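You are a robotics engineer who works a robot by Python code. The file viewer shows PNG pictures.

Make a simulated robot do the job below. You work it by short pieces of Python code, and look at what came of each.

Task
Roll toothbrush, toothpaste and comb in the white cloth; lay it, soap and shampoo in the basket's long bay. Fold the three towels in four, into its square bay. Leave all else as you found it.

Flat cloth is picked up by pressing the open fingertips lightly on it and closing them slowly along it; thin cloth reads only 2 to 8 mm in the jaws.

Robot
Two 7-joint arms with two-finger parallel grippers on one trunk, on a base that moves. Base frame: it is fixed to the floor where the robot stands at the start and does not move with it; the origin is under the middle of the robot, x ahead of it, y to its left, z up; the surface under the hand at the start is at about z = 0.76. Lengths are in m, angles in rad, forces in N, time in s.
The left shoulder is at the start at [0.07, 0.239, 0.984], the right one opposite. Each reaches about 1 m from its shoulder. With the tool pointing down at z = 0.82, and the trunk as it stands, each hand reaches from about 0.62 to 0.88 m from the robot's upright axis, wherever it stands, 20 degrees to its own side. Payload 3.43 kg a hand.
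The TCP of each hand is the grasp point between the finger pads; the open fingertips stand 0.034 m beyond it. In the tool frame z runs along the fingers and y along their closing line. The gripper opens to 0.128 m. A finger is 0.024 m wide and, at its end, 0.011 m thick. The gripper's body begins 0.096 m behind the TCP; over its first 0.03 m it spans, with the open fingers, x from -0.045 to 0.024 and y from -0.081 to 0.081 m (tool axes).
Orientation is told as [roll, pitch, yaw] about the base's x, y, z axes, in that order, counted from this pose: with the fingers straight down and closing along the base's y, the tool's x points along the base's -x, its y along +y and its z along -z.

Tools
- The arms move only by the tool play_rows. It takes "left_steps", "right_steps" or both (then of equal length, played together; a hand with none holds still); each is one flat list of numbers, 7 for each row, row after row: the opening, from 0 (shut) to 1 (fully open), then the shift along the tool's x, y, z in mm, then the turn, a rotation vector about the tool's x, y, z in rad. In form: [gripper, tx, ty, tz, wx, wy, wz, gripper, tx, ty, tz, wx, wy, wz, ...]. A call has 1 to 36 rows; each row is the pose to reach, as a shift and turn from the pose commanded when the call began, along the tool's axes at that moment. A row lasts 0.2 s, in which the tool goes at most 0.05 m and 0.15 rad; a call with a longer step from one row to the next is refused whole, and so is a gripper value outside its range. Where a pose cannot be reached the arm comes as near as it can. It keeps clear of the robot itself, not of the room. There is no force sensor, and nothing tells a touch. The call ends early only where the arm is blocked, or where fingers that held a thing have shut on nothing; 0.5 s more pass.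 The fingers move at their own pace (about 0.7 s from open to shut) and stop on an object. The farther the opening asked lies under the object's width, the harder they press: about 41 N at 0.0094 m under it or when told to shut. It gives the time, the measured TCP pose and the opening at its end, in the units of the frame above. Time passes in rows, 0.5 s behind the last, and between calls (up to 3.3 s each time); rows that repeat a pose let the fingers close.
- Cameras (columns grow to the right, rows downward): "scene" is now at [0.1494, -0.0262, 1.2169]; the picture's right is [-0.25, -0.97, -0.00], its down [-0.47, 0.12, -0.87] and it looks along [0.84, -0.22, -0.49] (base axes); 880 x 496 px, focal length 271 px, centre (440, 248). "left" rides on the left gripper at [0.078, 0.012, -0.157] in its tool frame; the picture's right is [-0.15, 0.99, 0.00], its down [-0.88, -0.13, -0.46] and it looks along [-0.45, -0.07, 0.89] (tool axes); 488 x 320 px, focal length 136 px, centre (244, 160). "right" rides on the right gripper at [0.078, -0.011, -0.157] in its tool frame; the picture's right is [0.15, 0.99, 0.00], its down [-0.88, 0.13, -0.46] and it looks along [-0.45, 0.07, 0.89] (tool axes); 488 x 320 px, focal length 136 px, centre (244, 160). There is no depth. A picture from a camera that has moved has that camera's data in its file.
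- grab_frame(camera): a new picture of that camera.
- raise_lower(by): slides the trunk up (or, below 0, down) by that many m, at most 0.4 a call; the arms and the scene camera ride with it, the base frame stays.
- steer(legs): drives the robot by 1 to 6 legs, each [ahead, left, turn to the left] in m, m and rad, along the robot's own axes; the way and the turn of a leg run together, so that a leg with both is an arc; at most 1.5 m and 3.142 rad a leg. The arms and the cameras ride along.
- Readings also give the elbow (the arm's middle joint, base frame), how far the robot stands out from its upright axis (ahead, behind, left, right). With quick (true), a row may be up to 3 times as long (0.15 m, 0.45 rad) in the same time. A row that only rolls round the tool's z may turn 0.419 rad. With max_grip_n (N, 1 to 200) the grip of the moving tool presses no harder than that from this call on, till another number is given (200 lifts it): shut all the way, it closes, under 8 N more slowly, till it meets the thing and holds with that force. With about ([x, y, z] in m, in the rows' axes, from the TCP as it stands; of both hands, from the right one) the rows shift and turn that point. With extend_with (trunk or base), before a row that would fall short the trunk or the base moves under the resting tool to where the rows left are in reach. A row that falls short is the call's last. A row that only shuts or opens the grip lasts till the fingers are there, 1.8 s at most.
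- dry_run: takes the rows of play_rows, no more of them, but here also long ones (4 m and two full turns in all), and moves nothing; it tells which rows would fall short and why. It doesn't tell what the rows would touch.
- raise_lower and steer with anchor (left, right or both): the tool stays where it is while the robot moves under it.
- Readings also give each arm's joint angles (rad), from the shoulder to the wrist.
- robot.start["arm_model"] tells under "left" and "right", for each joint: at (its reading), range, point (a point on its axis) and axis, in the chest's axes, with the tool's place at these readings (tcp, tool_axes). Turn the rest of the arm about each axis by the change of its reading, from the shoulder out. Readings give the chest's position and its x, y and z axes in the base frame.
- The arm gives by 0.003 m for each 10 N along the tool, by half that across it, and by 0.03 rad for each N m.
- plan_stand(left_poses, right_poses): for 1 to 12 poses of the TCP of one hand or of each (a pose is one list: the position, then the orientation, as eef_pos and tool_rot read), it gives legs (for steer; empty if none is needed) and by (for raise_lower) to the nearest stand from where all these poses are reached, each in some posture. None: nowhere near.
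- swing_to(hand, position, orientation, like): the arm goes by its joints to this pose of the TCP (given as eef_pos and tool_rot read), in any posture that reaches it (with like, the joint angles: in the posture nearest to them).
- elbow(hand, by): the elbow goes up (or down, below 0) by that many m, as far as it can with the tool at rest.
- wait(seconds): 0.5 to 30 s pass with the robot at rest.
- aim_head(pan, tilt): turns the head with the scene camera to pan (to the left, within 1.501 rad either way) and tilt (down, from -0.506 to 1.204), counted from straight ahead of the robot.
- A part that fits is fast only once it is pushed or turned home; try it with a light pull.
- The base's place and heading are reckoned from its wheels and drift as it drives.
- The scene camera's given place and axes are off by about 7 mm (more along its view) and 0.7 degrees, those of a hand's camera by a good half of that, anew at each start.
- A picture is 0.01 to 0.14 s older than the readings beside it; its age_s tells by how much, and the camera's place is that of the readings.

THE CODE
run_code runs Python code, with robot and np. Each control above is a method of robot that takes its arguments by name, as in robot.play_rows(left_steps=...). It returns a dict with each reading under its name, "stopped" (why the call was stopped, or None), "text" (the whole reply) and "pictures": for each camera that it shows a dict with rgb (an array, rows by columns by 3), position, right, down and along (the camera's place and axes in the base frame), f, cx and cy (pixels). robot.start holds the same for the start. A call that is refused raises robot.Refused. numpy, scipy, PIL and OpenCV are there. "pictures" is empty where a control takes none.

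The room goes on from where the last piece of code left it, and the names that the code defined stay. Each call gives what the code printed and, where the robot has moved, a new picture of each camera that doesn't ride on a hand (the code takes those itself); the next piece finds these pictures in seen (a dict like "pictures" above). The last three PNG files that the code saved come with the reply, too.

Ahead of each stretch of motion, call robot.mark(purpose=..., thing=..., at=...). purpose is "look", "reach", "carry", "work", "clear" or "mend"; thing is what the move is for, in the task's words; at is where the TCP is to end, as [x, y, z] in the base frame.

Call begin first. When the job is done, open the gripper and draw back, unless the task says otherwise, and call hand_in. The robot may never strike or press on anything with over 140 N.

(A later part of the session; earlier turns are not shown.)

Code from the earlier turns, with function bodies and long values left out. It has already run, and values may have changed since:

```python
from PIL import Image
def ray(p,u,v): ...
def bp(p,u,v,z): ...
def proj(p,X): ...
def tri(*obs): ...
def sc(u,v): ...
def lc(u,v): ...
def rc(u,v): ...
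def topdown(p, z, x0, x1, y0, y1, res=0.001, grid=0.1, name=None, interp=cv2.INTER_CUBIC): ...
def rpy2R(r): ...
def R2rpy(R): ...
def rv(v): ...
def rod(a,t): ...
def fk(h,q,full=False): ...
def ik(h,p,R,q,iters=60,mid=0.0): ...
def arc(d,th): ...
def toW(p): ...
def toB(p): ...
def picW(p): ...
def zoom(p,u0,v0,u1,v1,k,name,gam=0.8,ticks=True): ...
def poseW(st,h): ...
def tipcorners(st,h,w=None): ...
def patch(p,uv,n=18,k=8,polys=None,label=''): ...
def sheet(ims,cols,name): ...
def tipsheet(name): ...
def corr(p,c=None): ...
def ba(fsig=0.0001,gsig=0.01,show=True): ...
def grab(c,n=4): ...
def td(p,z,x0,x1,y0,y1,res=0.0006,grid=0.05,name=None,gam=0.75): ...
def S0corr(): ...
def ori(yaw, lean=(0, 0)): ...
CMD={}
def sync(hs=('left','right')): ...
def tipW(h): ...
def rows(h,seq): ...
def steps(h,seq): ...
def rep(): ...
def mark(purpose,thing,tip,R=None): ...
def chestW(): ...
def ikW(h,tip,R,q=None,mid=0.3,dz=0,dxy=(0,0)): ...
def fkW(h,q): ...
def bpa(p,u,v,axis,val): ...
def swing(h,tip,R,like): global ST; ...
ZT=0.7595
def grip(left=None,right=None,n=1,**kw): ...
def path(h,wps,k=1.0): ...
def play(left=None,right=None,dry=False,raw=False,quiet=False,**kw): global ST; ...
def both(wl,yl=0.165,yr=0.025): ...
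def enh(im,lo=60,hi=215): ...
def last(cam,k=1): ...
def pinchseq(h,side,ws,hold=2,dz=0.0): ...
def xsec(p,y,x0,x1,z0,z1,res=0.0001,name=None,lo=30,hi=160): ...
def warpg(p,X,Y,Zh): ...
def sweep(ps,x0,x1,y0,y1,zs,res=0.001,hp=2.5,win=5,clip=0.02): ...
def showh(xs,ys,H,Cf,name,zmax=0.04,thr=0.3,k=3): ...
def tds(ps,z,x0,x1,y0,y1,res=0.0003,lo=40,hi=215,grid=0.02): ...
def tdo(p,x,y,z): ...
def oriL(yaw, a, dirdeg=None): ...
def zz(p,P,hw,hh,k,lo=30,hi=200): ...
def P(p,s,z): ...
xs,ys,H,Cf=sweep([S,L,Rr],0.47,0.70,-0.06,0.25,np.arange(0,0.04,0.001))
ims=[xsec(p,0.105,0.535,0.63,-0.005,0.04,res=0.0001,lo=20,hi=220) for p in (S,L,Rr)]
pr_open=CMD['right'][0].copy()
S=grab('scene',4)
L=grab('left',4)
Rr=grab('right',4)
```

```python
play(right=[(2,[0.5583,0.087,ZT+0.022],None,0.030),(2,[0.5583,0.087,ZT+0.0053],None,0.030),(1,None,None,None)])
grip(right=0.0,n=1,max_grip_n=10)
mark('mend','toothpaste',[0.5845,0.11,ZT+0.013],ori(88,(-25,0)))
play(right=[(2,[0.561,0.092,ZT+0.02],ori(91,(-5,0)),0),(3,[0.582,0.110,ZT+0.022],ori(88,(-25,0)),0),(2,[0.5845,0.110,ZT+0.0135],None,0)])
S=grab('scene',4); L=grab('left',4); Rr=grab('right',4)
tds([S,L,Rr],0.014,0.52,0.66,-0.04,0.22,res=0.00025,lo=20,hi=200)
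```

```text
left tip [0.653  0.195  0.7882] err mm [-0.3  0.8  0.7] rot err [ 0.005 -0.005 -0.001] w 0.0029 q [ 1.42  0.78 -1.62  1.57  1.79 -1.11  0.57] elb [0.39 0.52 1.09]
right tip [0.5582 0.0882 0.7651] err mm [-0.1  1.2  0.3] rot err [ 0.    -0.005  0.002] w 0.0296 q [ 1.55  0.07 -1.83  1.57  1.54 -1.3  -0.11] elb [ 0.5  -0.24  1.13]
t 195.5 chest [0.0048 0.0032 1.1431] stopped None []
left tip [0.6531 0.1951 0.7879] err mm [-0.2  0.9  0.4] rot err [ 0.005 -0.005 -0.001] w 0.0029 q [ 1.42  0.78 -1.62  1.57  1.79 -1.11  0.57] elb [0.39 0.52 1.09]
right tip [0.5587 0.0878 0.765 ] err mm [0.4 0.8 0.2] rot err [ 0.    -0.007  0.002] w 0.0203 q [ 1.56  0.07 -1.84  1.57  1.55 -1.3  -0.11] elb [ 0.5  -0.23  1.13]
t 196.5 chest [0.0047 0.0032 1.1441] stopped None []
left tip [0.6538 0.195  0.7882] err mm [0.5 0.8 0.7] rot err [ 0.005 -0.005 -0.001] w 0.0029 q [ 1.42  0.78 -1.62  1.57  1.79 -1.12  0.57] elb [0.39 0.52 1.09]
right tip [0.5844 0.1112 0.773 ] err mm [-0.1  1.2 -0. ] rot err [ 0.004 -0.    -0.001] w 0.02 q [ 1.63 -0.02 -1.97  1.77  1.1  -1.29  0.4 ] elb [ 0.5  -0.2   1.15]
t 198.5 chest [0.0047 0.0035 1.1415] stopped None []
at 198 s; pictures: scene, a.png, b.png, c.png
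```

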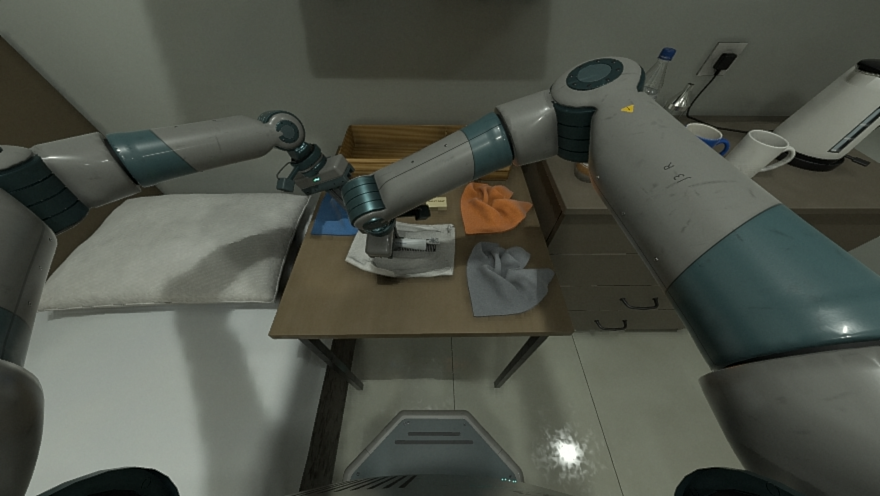

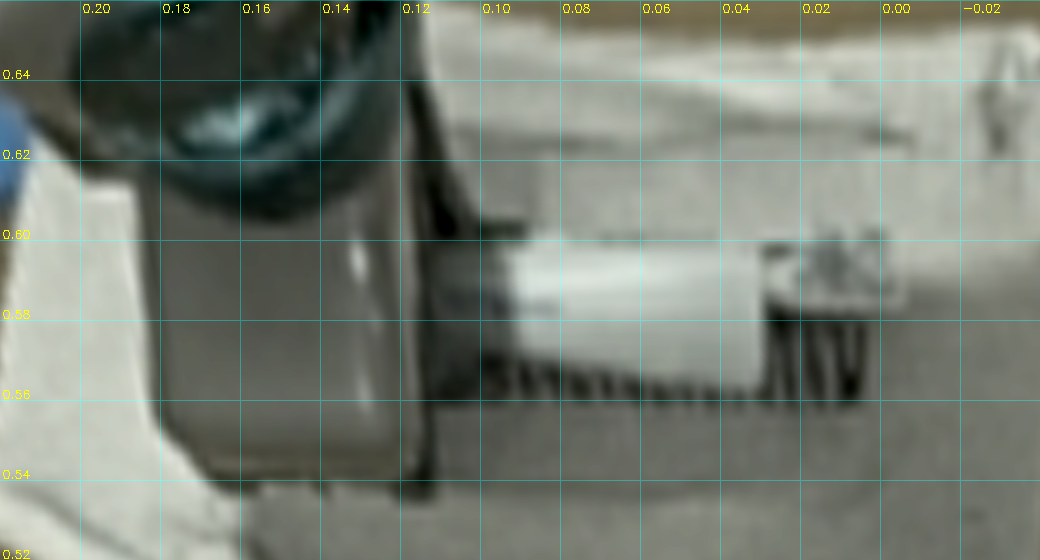

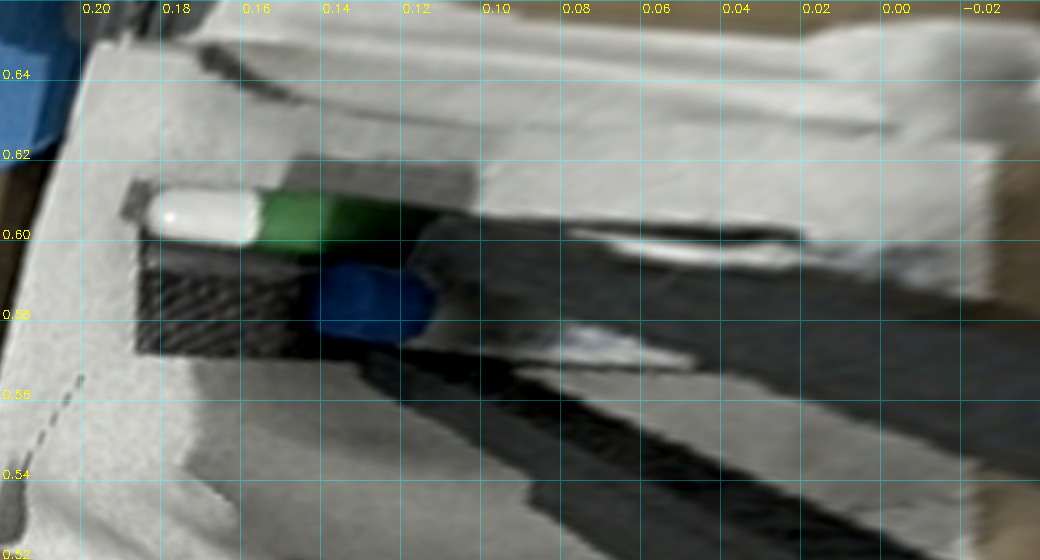

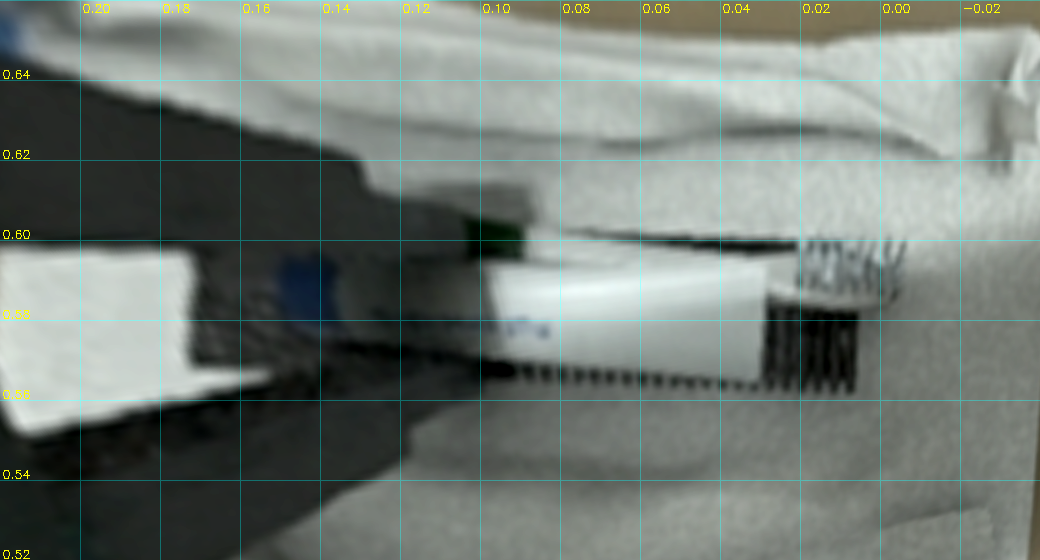

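```python
mark('clear','toothpaste',[0.62,0.0,ZT+0.06])
p,R,g=CMD['right']
grip(right=0.026,n=2)
play(right=[(3,p-R[:,2]*0.035,None,0.026),(10,[0.635,-0.02,ZT+0.06],ori(0),0.03),(1,None,None,None)],max_grip_n=200)
S=grab('scene',6); L=grab('left',6); Rr=grab('right',6)
tds([S,L,Rr],0.010,0.52,0.70,-0.08,0.22,res=0.00025,lo=20,hi=200)
```

```text
left tip [0.6538 0.1951 0.7878] err mm [0.5 0.9 0.3] rot err [ 0.005 -0.005 -0.001] w 0.0029 q [ 1.42  0.78 -1.62  1.57  1.79 -1.12  0.57] elb [0.39 0.52 1.09]
right tip [0.5844 0.1111 0.7729] err mm [-0.1  1.1 -0.1] rot err [ 0.002  0.    -0.001] w 0.0261 q [ 1.63 -0.02 -1.97  1.77  1.1  -1.29  0.4 ] elb [ 0.5  -0.2   1.15]
t 199.0 chest [0.0047 0.0034 1.1416] stopped None []
left tip [0.6538 0.1949 0.7878] err mm [0.5 0.7 0.3] rot err [ 0.005 -0.005 -0.001] w 0.0029 q [ 1.42  0.78 -1.62  1.56  1.79 -1.11  0.56] elb [0.39 0.52 1.09]
right tip [ 0.6353 -0.0193  0.8188] err mm [ 0.3  0.7 -0.7] rot err [ 0.005 -0.002 -0.002] w 0.029 q [ 1.55  0.28 -1.69  1.52  1.55 -1.44  1.24] elb [ 0.49 -0.33  1.13]
t 203.1 chest [0.005  0.0026 1.1461] stopped None []
at 203 s; pictures: scene, a.png, b.png, c.png
```

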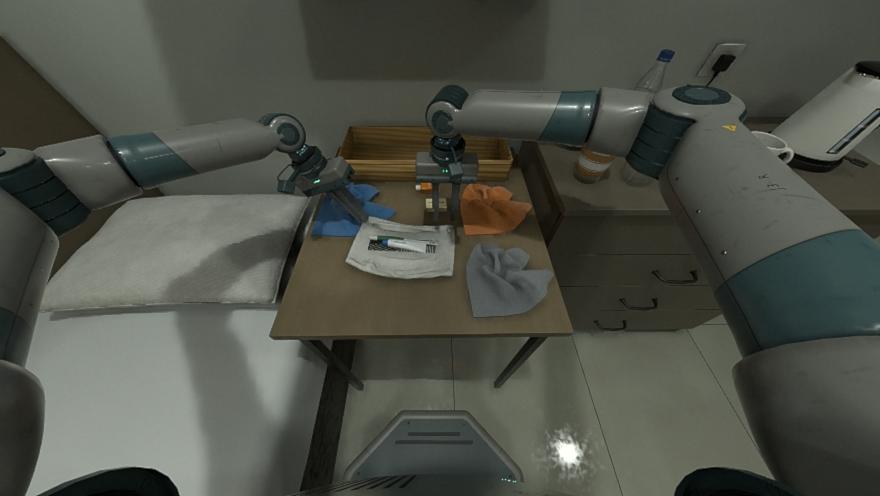

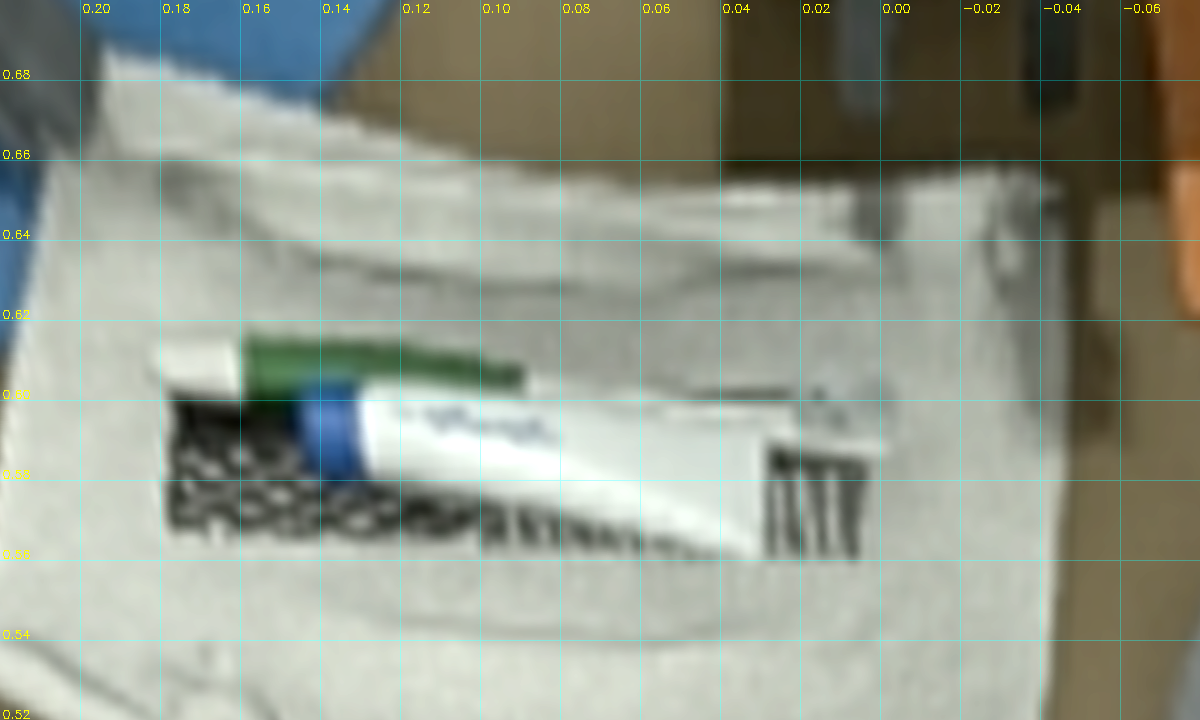

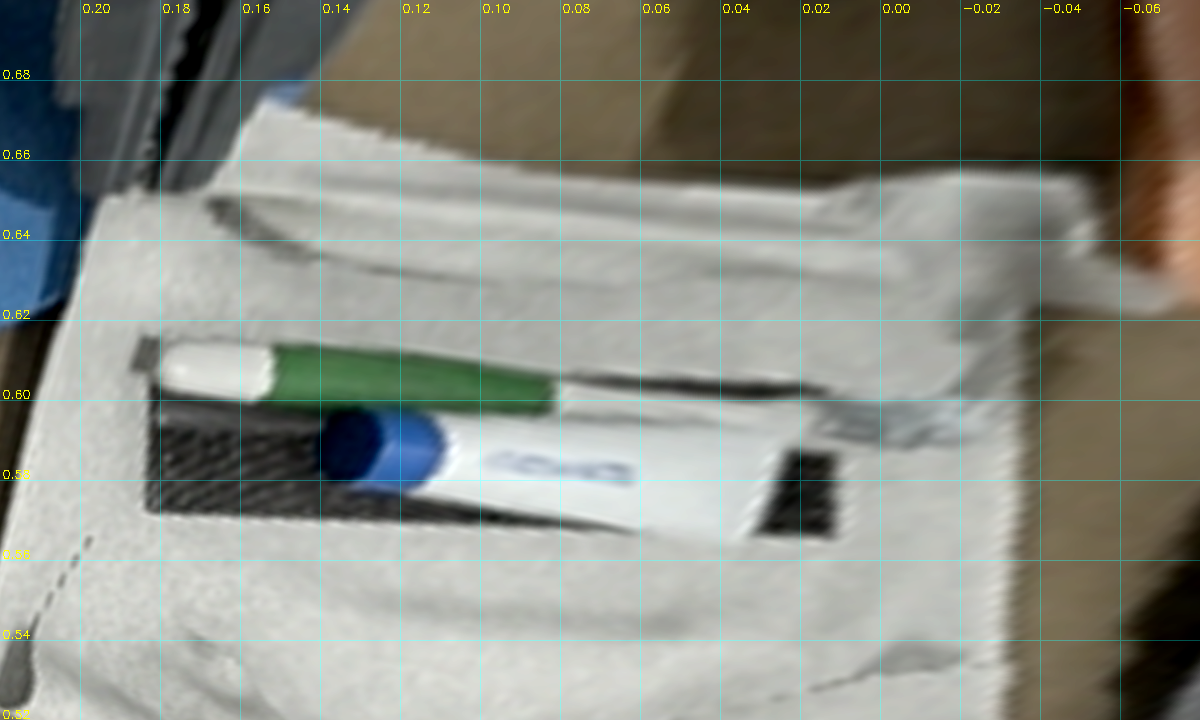

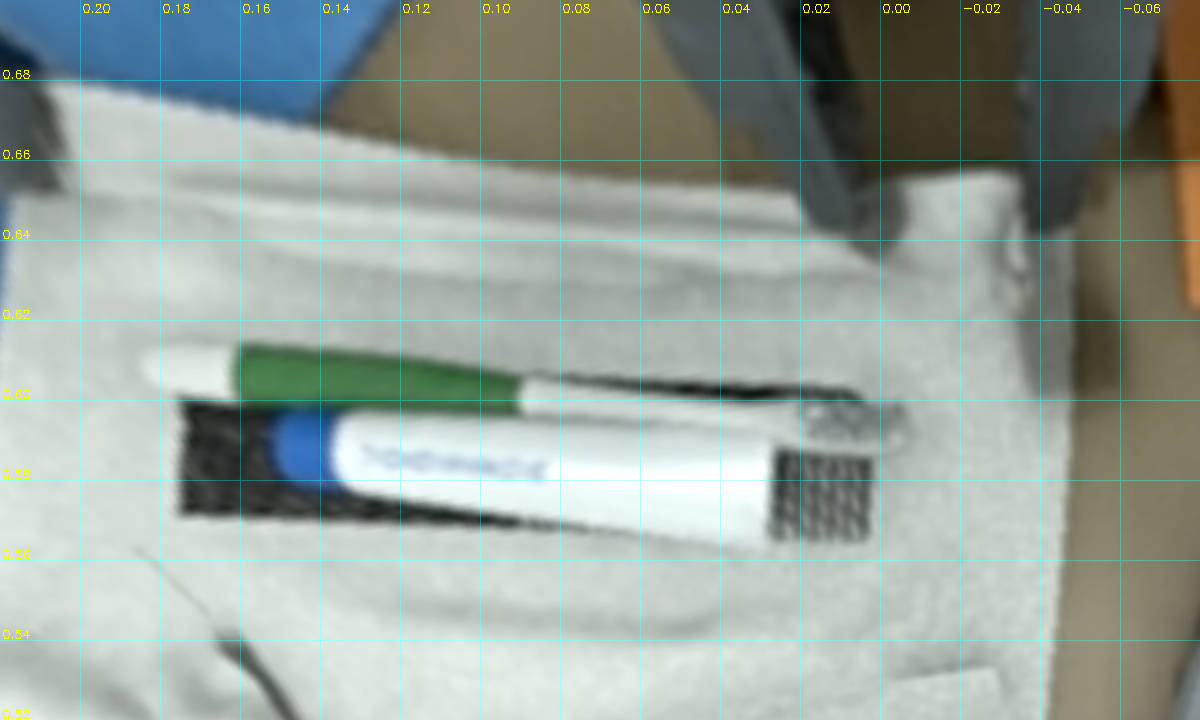

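```python
mark('reach','white cloth',[0.639,-0.031,ZT+0.006])
play(right=[(2,[0.639,-0.031,ZT+0.03],ori(-3),0.03),(2,[0.639,-0.031,ZT+0.006],None,0.03)],quiet=True)
play(right=pinchseq('right',0,[0.022,0.014,0.0],hold=2),raw=True)
mark('work','white cloth',[0.562,-0.026,ZT+0.03])
play(left=[(2,[0.634,0.197,ZT+0.046],ori(-6,(0,21)),0),(2,[0.606,0.199,ZT+0.052],ori(-5,(0,18)),0),(2,[0.583,0.2,ZT+0.038],ori(-4,(0,15)),0)],
     right=[(2,[0.624,-0.029,ZT+0.044],None,0),(2,[0.592,-0.027,ZT+0.052],None,0),(2,[0.567,-0.025,ZT+0.038],None,0)])
S=grab('scene',6); L=grab('left',6); Rr=grab('right',6)
tds([S,L,Rr],0.012,0.47,0.66,-0.07,0.25,res=0.00028,lo=20,hi=200)
```

```text
left tip [0.6534 0.1949 0.7873] err mm [ 0.2  0.7 -0.2] rot err [ 0.002 -0.003 -0.002] w 0.0029 q [ 1.41  0.78 -1.62  1.56  1.79 -1.11  0.56] elb [0.39 0.52 1.09]
right tip [ 0.6389 -0.0293  0.765 ] err mm [-0.1  1.7 -0.5] rot err [ 0.003 -0.003  0.   ] w 0.0026 q [ 1.48  0.29 -1.73  1.49  1.49 -1.37  1.27] elb [ 0.49 -0.33  1.1 ]
t 206.3 chest [0.0049 0.0027 1.1479] stopped None []
left tip [0.5828 0.2003 0.7971] err mm [-0.2  0.3 -0.4] rot err [-0.004  0.002 -0.005] w 0.0029 q [ 1.5   0.83 -1.71  1.85  1.62 -1.17  0.91] elb [0.38 0.54 1.12]
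right tip [ 0.5672 -0.0236  0.7969] err mm [ 0.2  1.4 -0.6] rot err [ 0.003 -0.004 -0.002] w 0.0026 q [ 1.53  0.34 -1.74  1.76  1.49 -1.4   1.49] elb [ 0.48 -0.35  1.13]
t 207.9 chest [0.0049 0.0026 1.1486] stopped None []
at 208 s; pictures: scene, a.png, b.png, c.png
```

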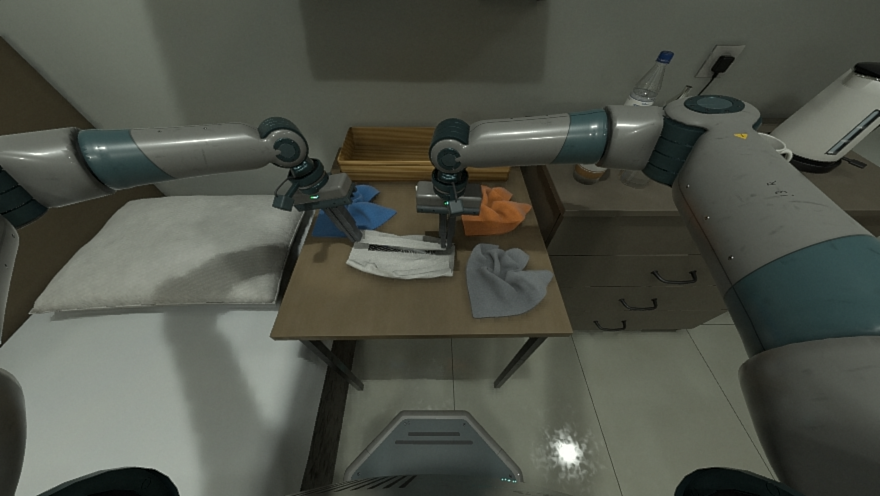

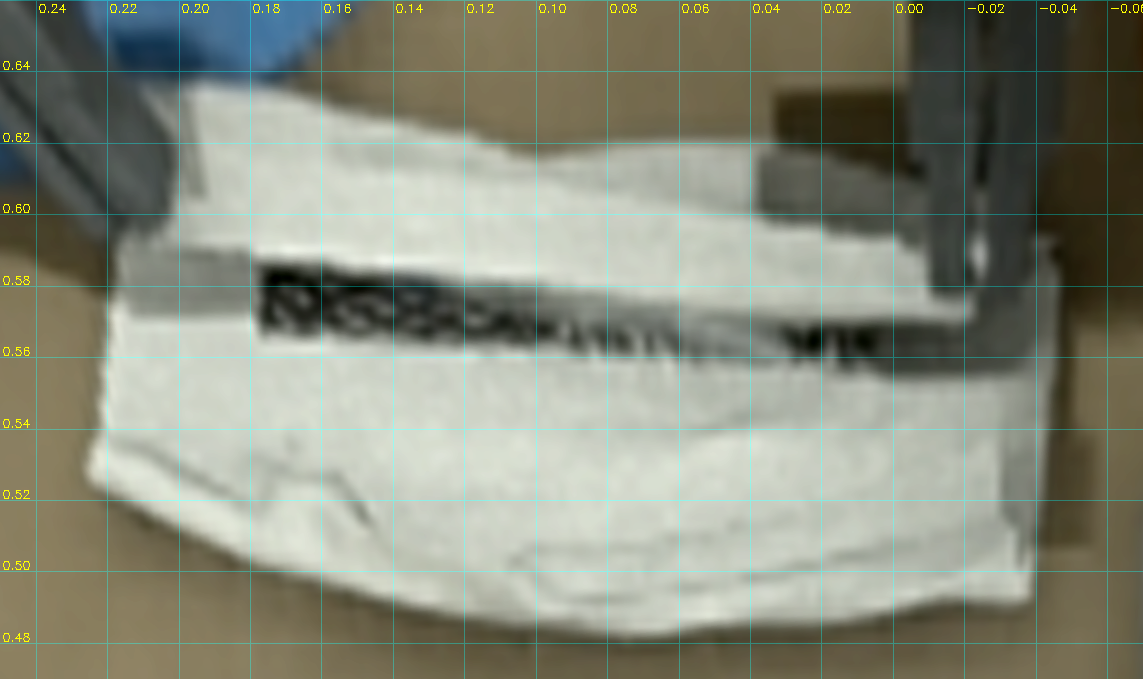

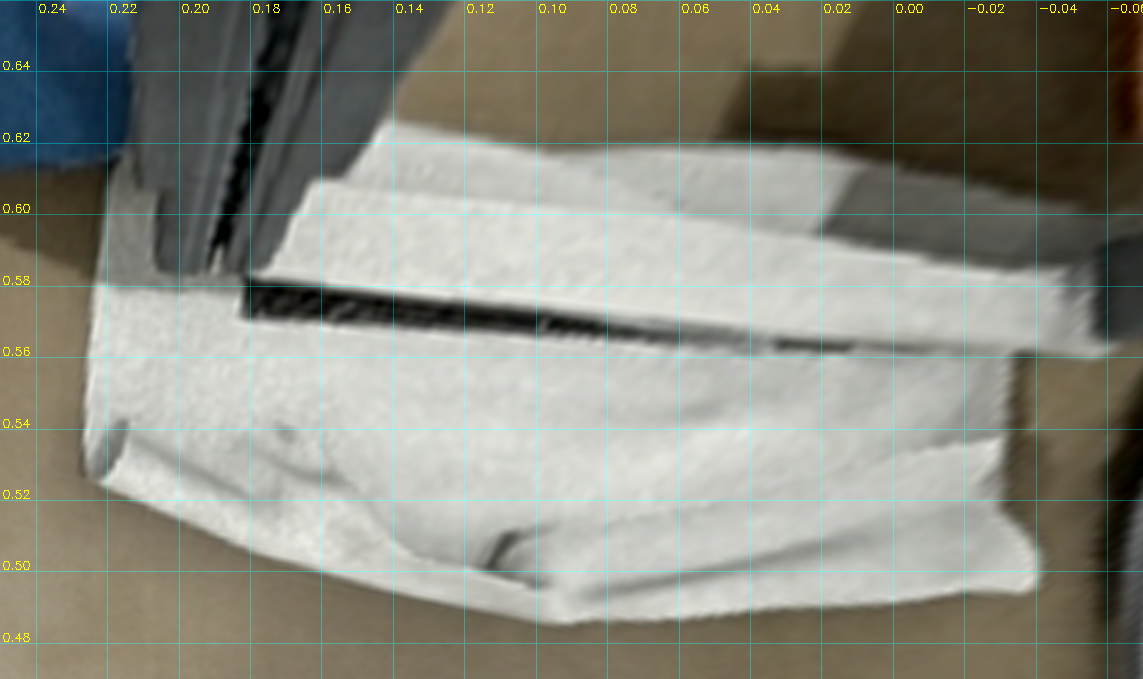

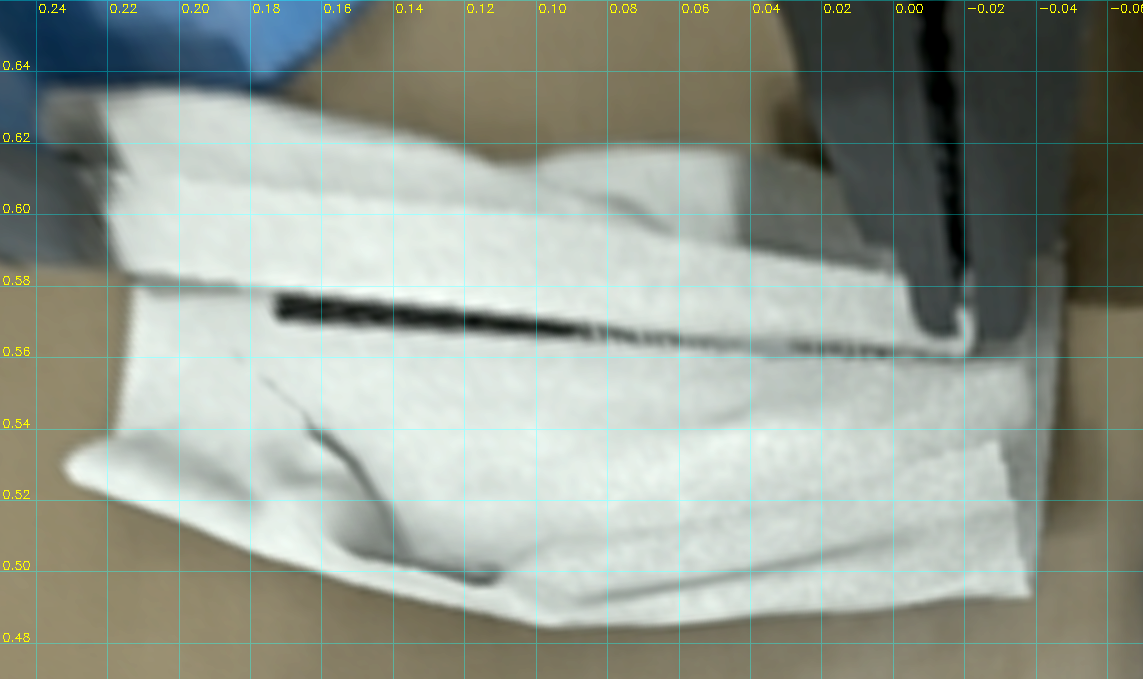

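```python
mark('work','white cloth',[0.557,-0.025,ZT+0.009])
play(left=[(2,[0.569,0.201,ZT+0.028],None,0),(2,[0.566,0.201,ZT+0.011],None,0)],
     right=[(2,[0.559,-0.025,ZT+0.027],None,0),(2,[0.557,-0.025,ZT+0.009],None,0)])
S=grab('scene',8); L=grab('left',8); Rr=grab('right',8)
tds([S,L,Rr],0.012,0.47,0.66,-0.07,0.25,res=0.00028,lo=20,hi=200)
```

```text
left tip [0.566  0.2012 0.7707] err mm [-0.   0.2  0.2] rot err [-0.004  0.002 -0.005] w 0.0029 q [ 1.45  0.85 -1.73  1.89  1.56 -1.14  0.94] elb [0.37 0.54 1.11]
right tip [ 0.5574 -0.0231  0.7681] err mm [ 0.4  1.9 -0.4] rot err [ 0.003 -0.003  0.   ] w 0.0026 q [ 1.49  0.34 -1.76  1.78  1.44 -1.37  1.51] elb [ 0.48 -0.35  1.11]
t 209.2 chest [0.0046 0.0027 1.1486] stopped None []
at 209 s; pictures: scene, a.png, b.png, c.png
```

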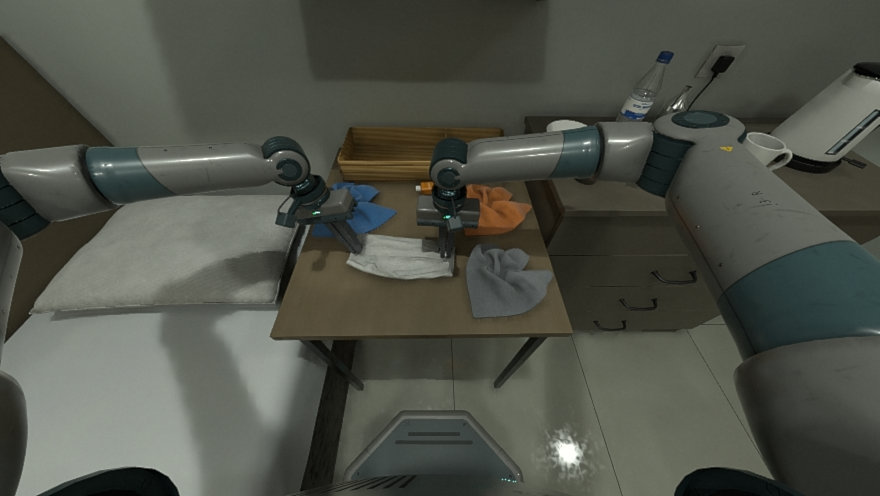

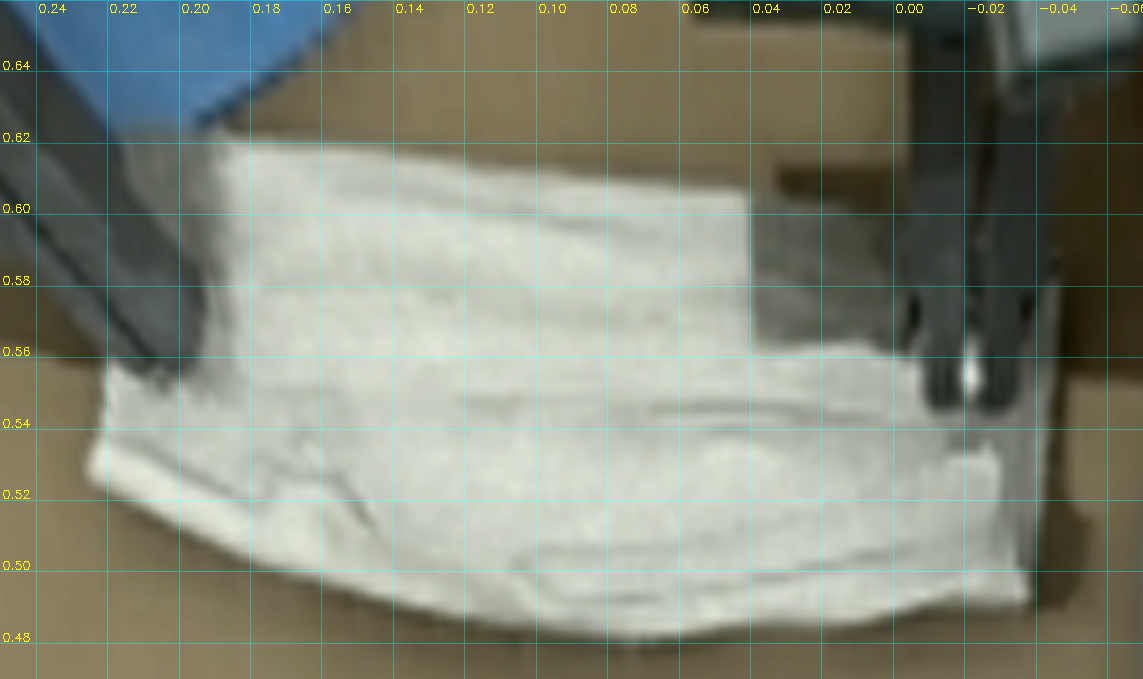

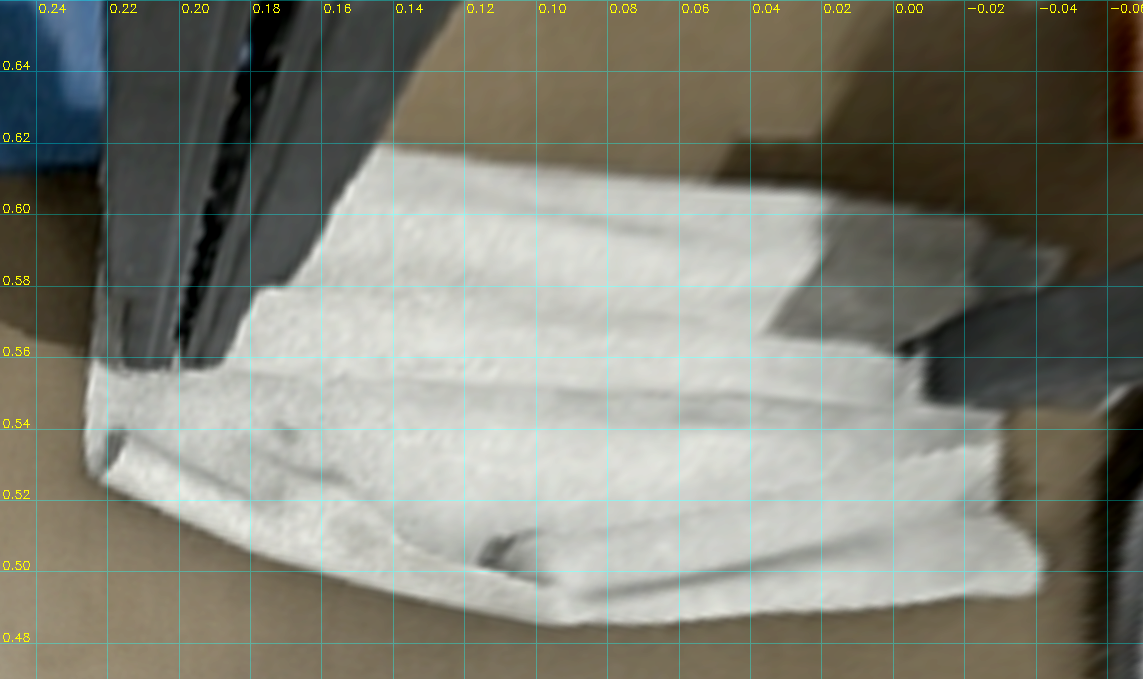

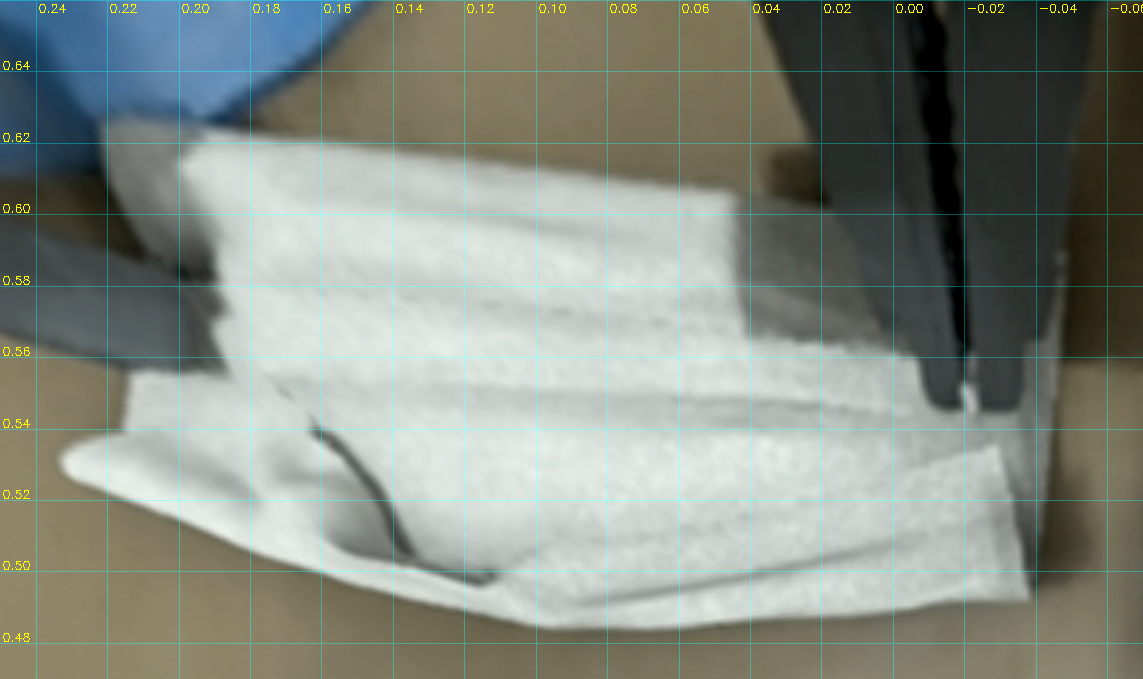

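```python
mark('reach','white cloth',[0.526,-0.018,ZT+0.005])
pL,RL,_=CMD['left']; pR,RR,_=CMD['right']
play(left=[(2,pL+RL[:,1]*0.005,None,0.018),(2,pL+RL[:,1]*0.005-RL[:,2]*0.032,None,0.018),(3,[0.536,0.187,ZT+0.04],ori(0),0.03)],
     right=[(2,pR-RR[:,1]*0.005,None,0.018),(2,pR-RR[:,1]*0.005+[0,0,0.034],None,0.018),(3,[0.526,-0.018,ZT+0.04],ori(3),0.03)])
S=grab('scene',10); L=grab('left',10); Rr=grab('right',10)
tds([S,L,Rr],0.008,0.47,0.64,-0.07,0.25,res=0.00028,lo=20,hi=200)
```

```text
left tip [0.5363 0.1878 0.7996] err mm [0.3 0.8 0.1] rot err [-0.004 -0.003  0.004] w 0.0302 q [ 1.58  0.71 -1.8   2.02  1.48 -1.36  1.31] elb [0.41 0.5  1.14]
right tip [ 0.5266 -0.0168  0.799 ] err mm [ 0.6  1.2 -0.5] rot err [ 0.    -0.005  0.002] w 0.0296 q [ 1.54  0.34 -1.74  1.89  1.48 -1.4   1.51] elb [ 0.48 -0.35  1.13]
t 211.1 chest [0.0047 0.0024 1.1456] stopped None []
at 211 s; pictures: scene, a.png, b.png, c.png
```

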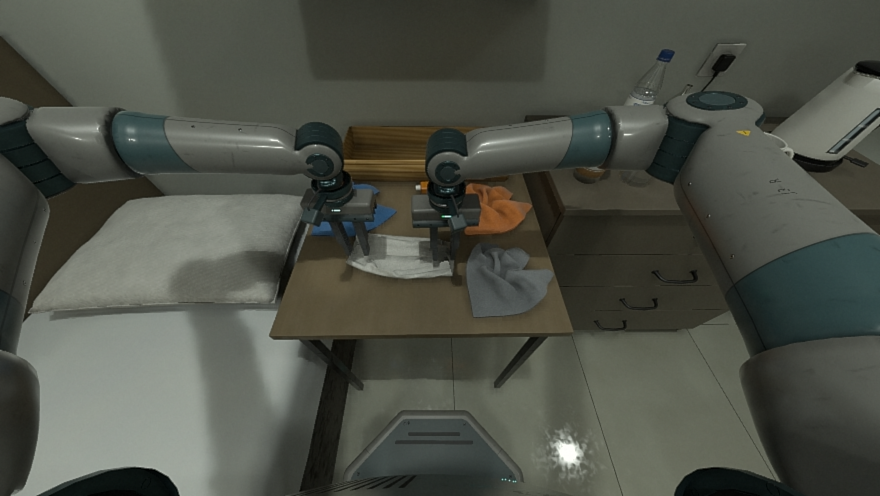

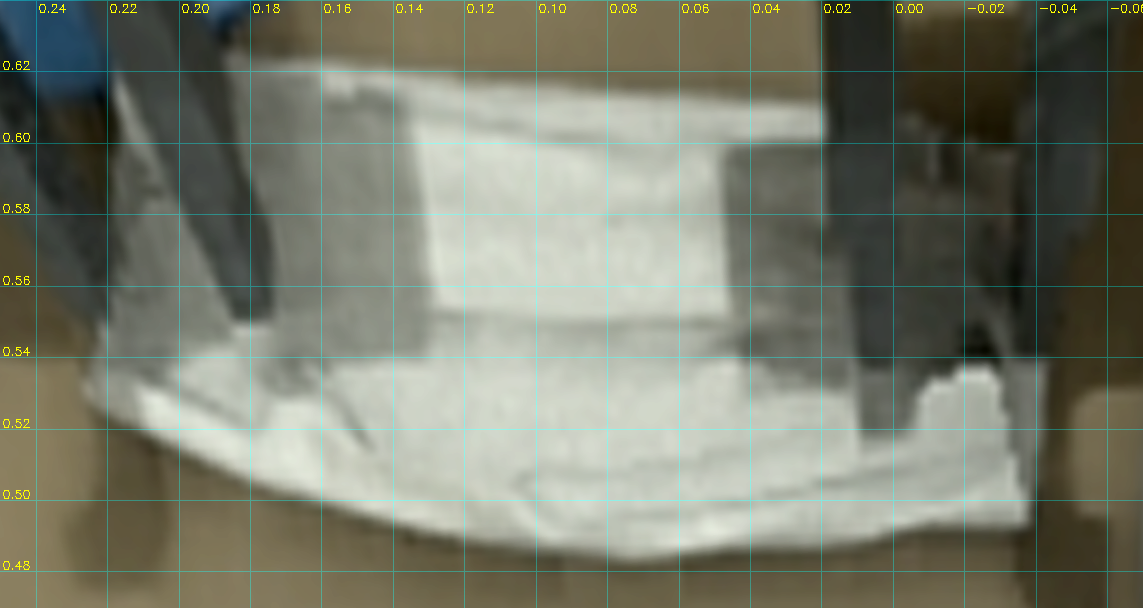

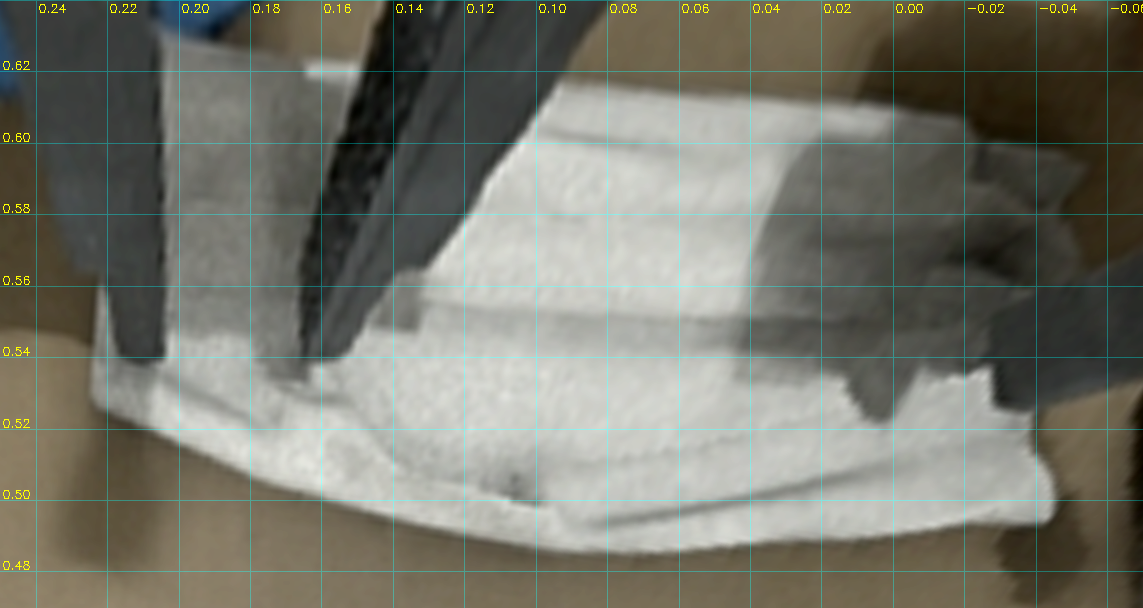

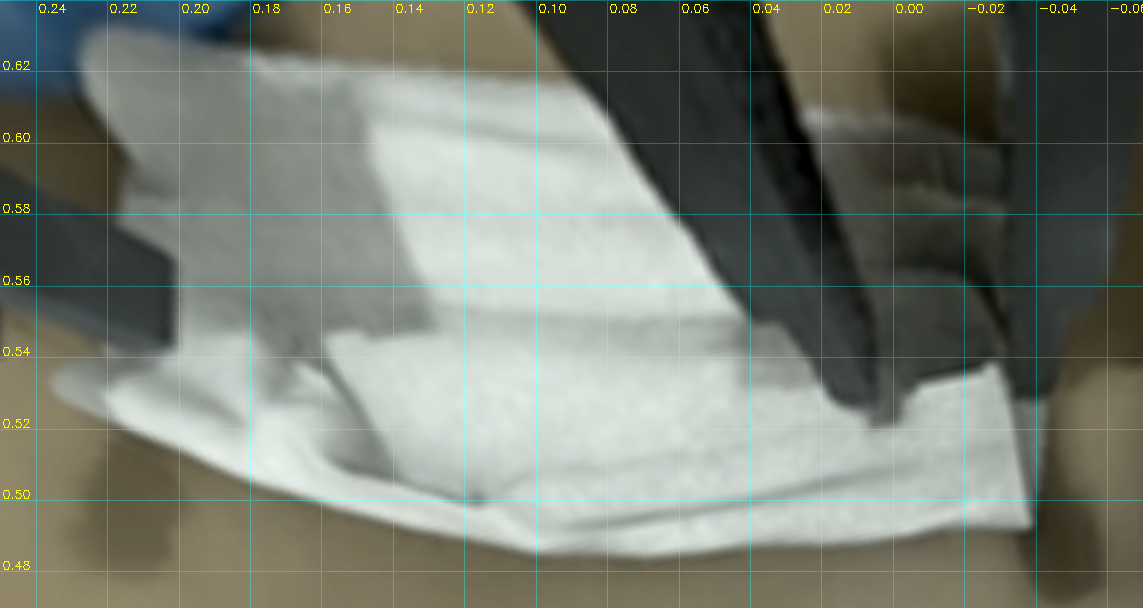

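```python
play(left=[(2,[0.540,0.183,ZT+0.018],ori(-8),0.03),(2,[0.540,0.183,ZT+0.0038],None,0.03)],
     right=[(2,[0.5255,-0.019,ZT+0.018],None,0.03),(2,[0.5255,-0.019,ZT+0.0042],None,0.03)],quiet=True)
play(left=pinchseq('left',0,[0.024,0.018,0.012,0.0]),right=pinchseq('right',0,[0.024,0.018,0.012,0.0]),raw=True)
mark('work','white cloth',[0.535,-0.023,ZT+0.08])
play(left=[(2,[0.525,0.187,ZT+0.022],ori(-6),0),(2,[0.520,0.192,ZT+0.052],ori(-4),0),(2,[0.535,0.195,ZT+0.075],ori(-3),0)],
     right=[(2,[0.515,-0.02,ZT+0.024],ori(1),0),(2,[0.512,-0.022,ZT+0.056],ori(-1),0),(2,[0.525,-0.023,ZT+0.082],ori(-3),0)])
S=grab('scene',6); L=grab('left',6); Rr=grab('right',6)
Image.fromarray(zz(S,[0.55,0.09,0.03],80,45,8,20,220)).save('a.png')
Image.fromarray(zz(L,[0.55,0.11,0.03],130,80,5,20,220)).save('b.png')
Image.fromarray(zz(Rr,[0.55,0.07,0.03],130,80,5,20,220)).save('c.png')
```

```text
left tip [0.5399 0.1831 0.7633] err mm [-0.1  0.1  0. ] rot err [-0.001 -0.005  0.002] w 0.0 q [ 1.52  0.69 -1.82  1.98  1.42 -1.32  1.18] elb [0.42 0.49 1.12]
right tip [ 0.5255 -0.0184  0.7637] err mm [0.  0.6 0. ] rot err [ 0.004 -0.002  0.002] w 0.002 q [ 1.49  0.34 -1.77  1.87  1.42 -1.37  1.5 ] elb [ 0.48 -0.35  1.1 ]
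t 223.9 chest [0.0045 0.0024 1.1456] stopped None []
left tip [0.535  0.1958 0.8352] err mm [-0.   0.8  0.7] rot err [ 0.004 -0.    -0.004] w 0.0 q [ 1.64  0.74 -1.77  2.03  1.54 -1.41  1.24] elb [0.41 0.51 1.16]
right tip [ 0.5242 -0.0224  0.8408] err mm [-0.8  0.6 -0.7] rot err [ 0.003 -0.002 -0.002] w 0.002 q [ 1.59  0.36 -1.69  1.92  1.55 -1.46  1.61] elb [ 0.48 -0.36  1.15]
t 225.7 chest [0.0046 0.0024 1.1451] stopped None []
at 226 s; pictures: scene, a.png, b.png, c.png
```

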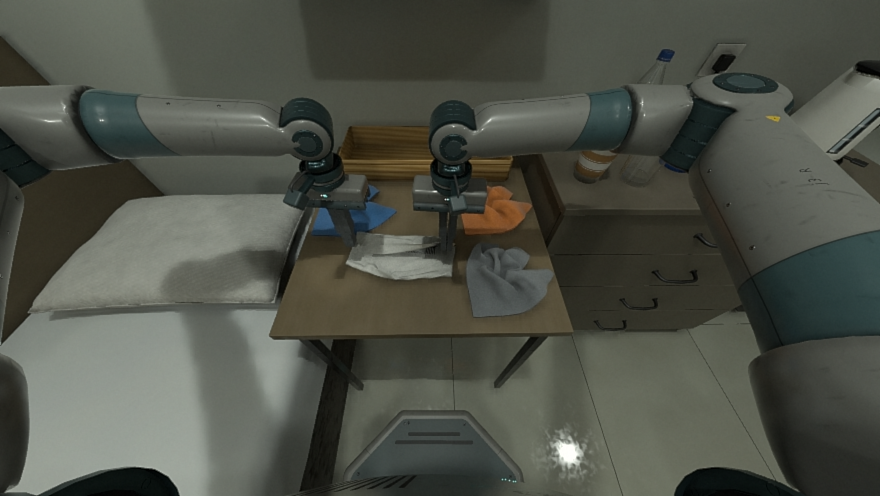

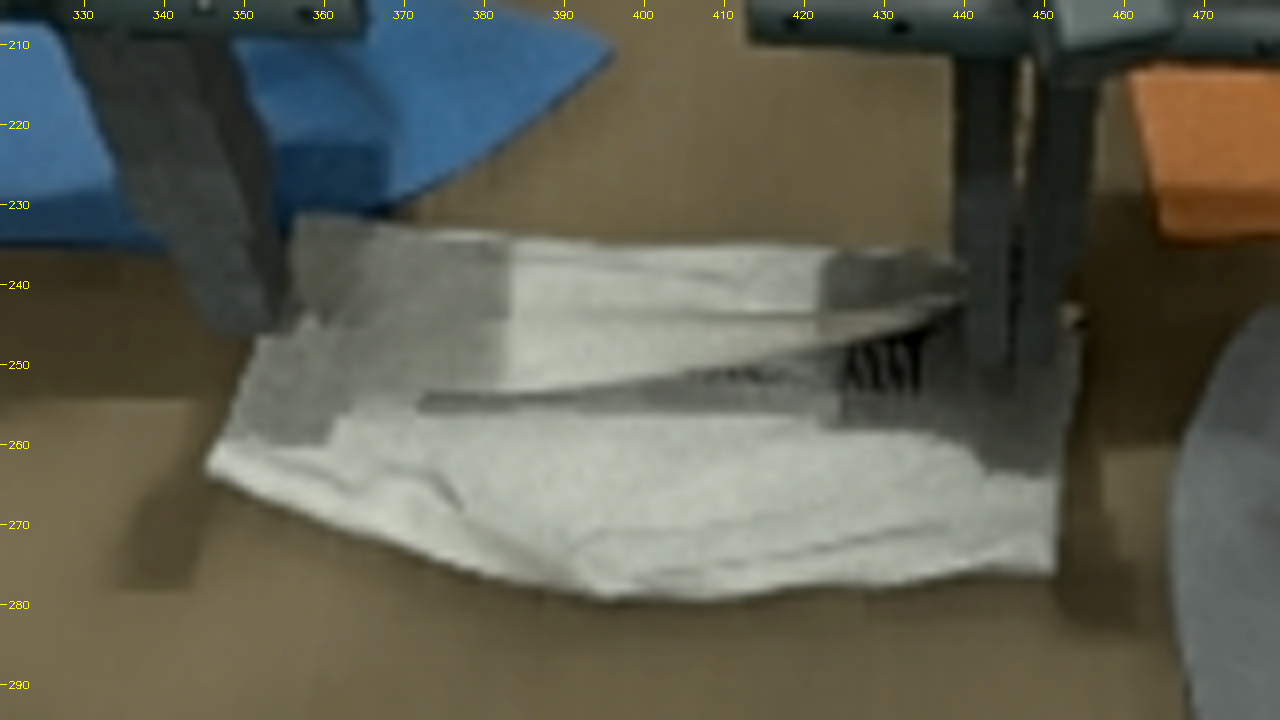

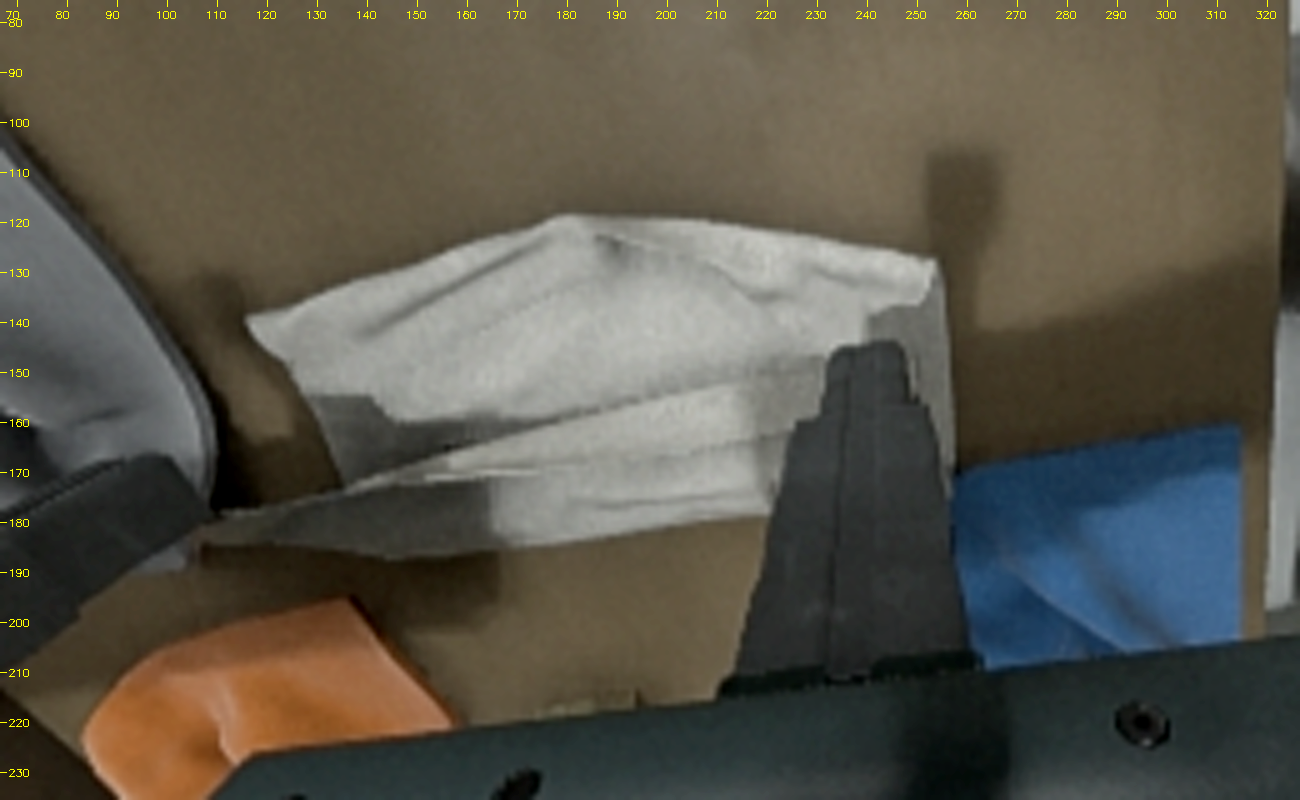

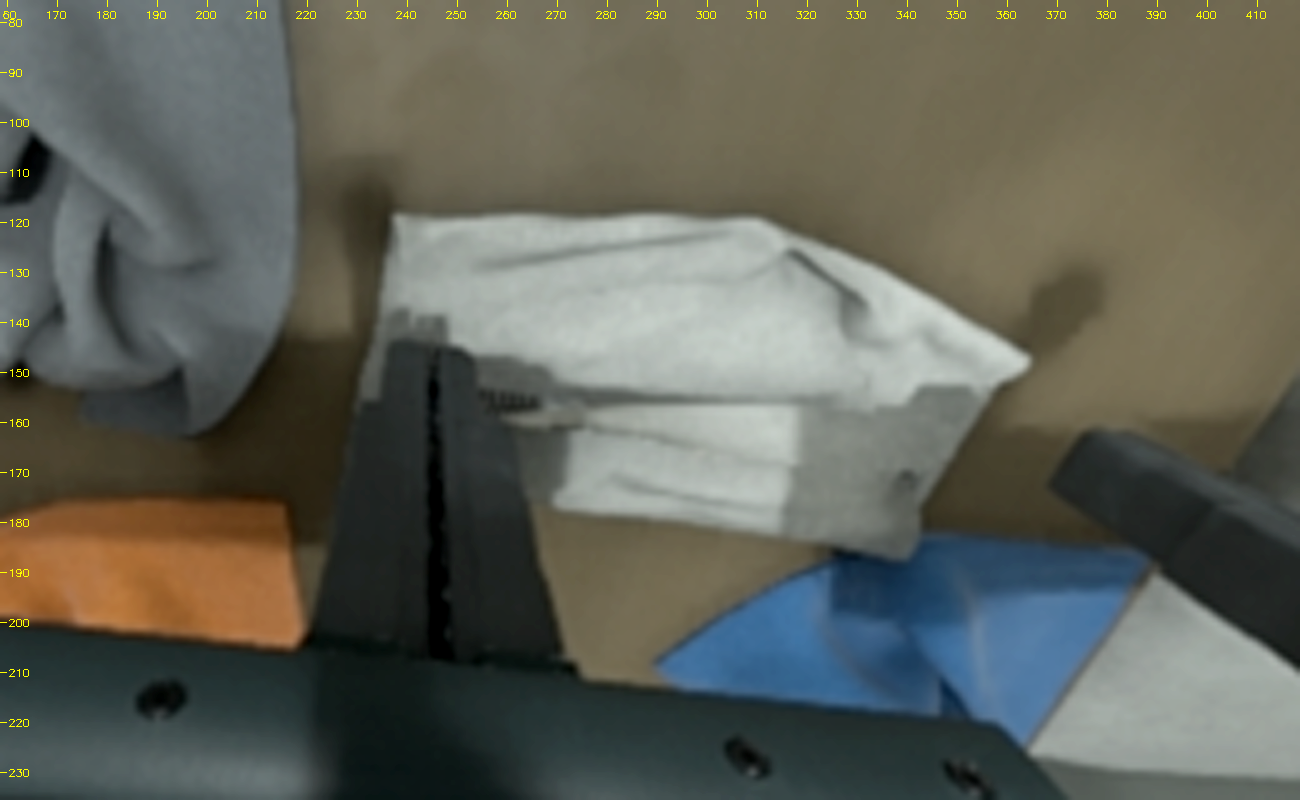

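```python
mark('mend','white cloth',[0.543,-0.024,ZT+0.008])
play(left=[(6,[0.539,0.184,ZT+0.035],ori(-8),0.03)],
     right=[(2,[0.528,-0.024,ZT+0.045],None,0),(3,[0.542,-0.025,ZT+0.009],None,0),(2,None,None,0.016),(2,[0.535,-0.023,ZT+0.035],None,0.016),(2,[0.52,-0.017,ZT+0.04],ori(3),0.03)])
S=grab('scene',10); L=grab('left',10); Rr=grab('right',10)
tds([S,L,Rr],0.006,0.47,0.64,-0.07,0.25,res=0.00028,lo=20,hi=200)
```

```text
left tip [0.5389 0.1845 0.7945] err mm [-0.1  0.5  0. ] rot err [ 0.002  0.003 -0.003] w 0.0299 q [ 1.59  0.7  -1.81  2.    1.48 -1.36  1.17] elb [0.42 0.49 1.14]
right tip [ 0.5195 -0.0164  0.7992] err mm [-0.5  0.6 -0.3] rot err [ 0.    -0.002  0.002] w 0.0296 q [ 1.54  0.34 -1.73  1.91  1.48 -1.42  1.52] elb [ 0.48 -0.35  1.12]
t 228.5 chest [0.0045 0.0025 1.1425] stopped None []
at 228 s; pictures: scene, a.png, b.png, c.png
```

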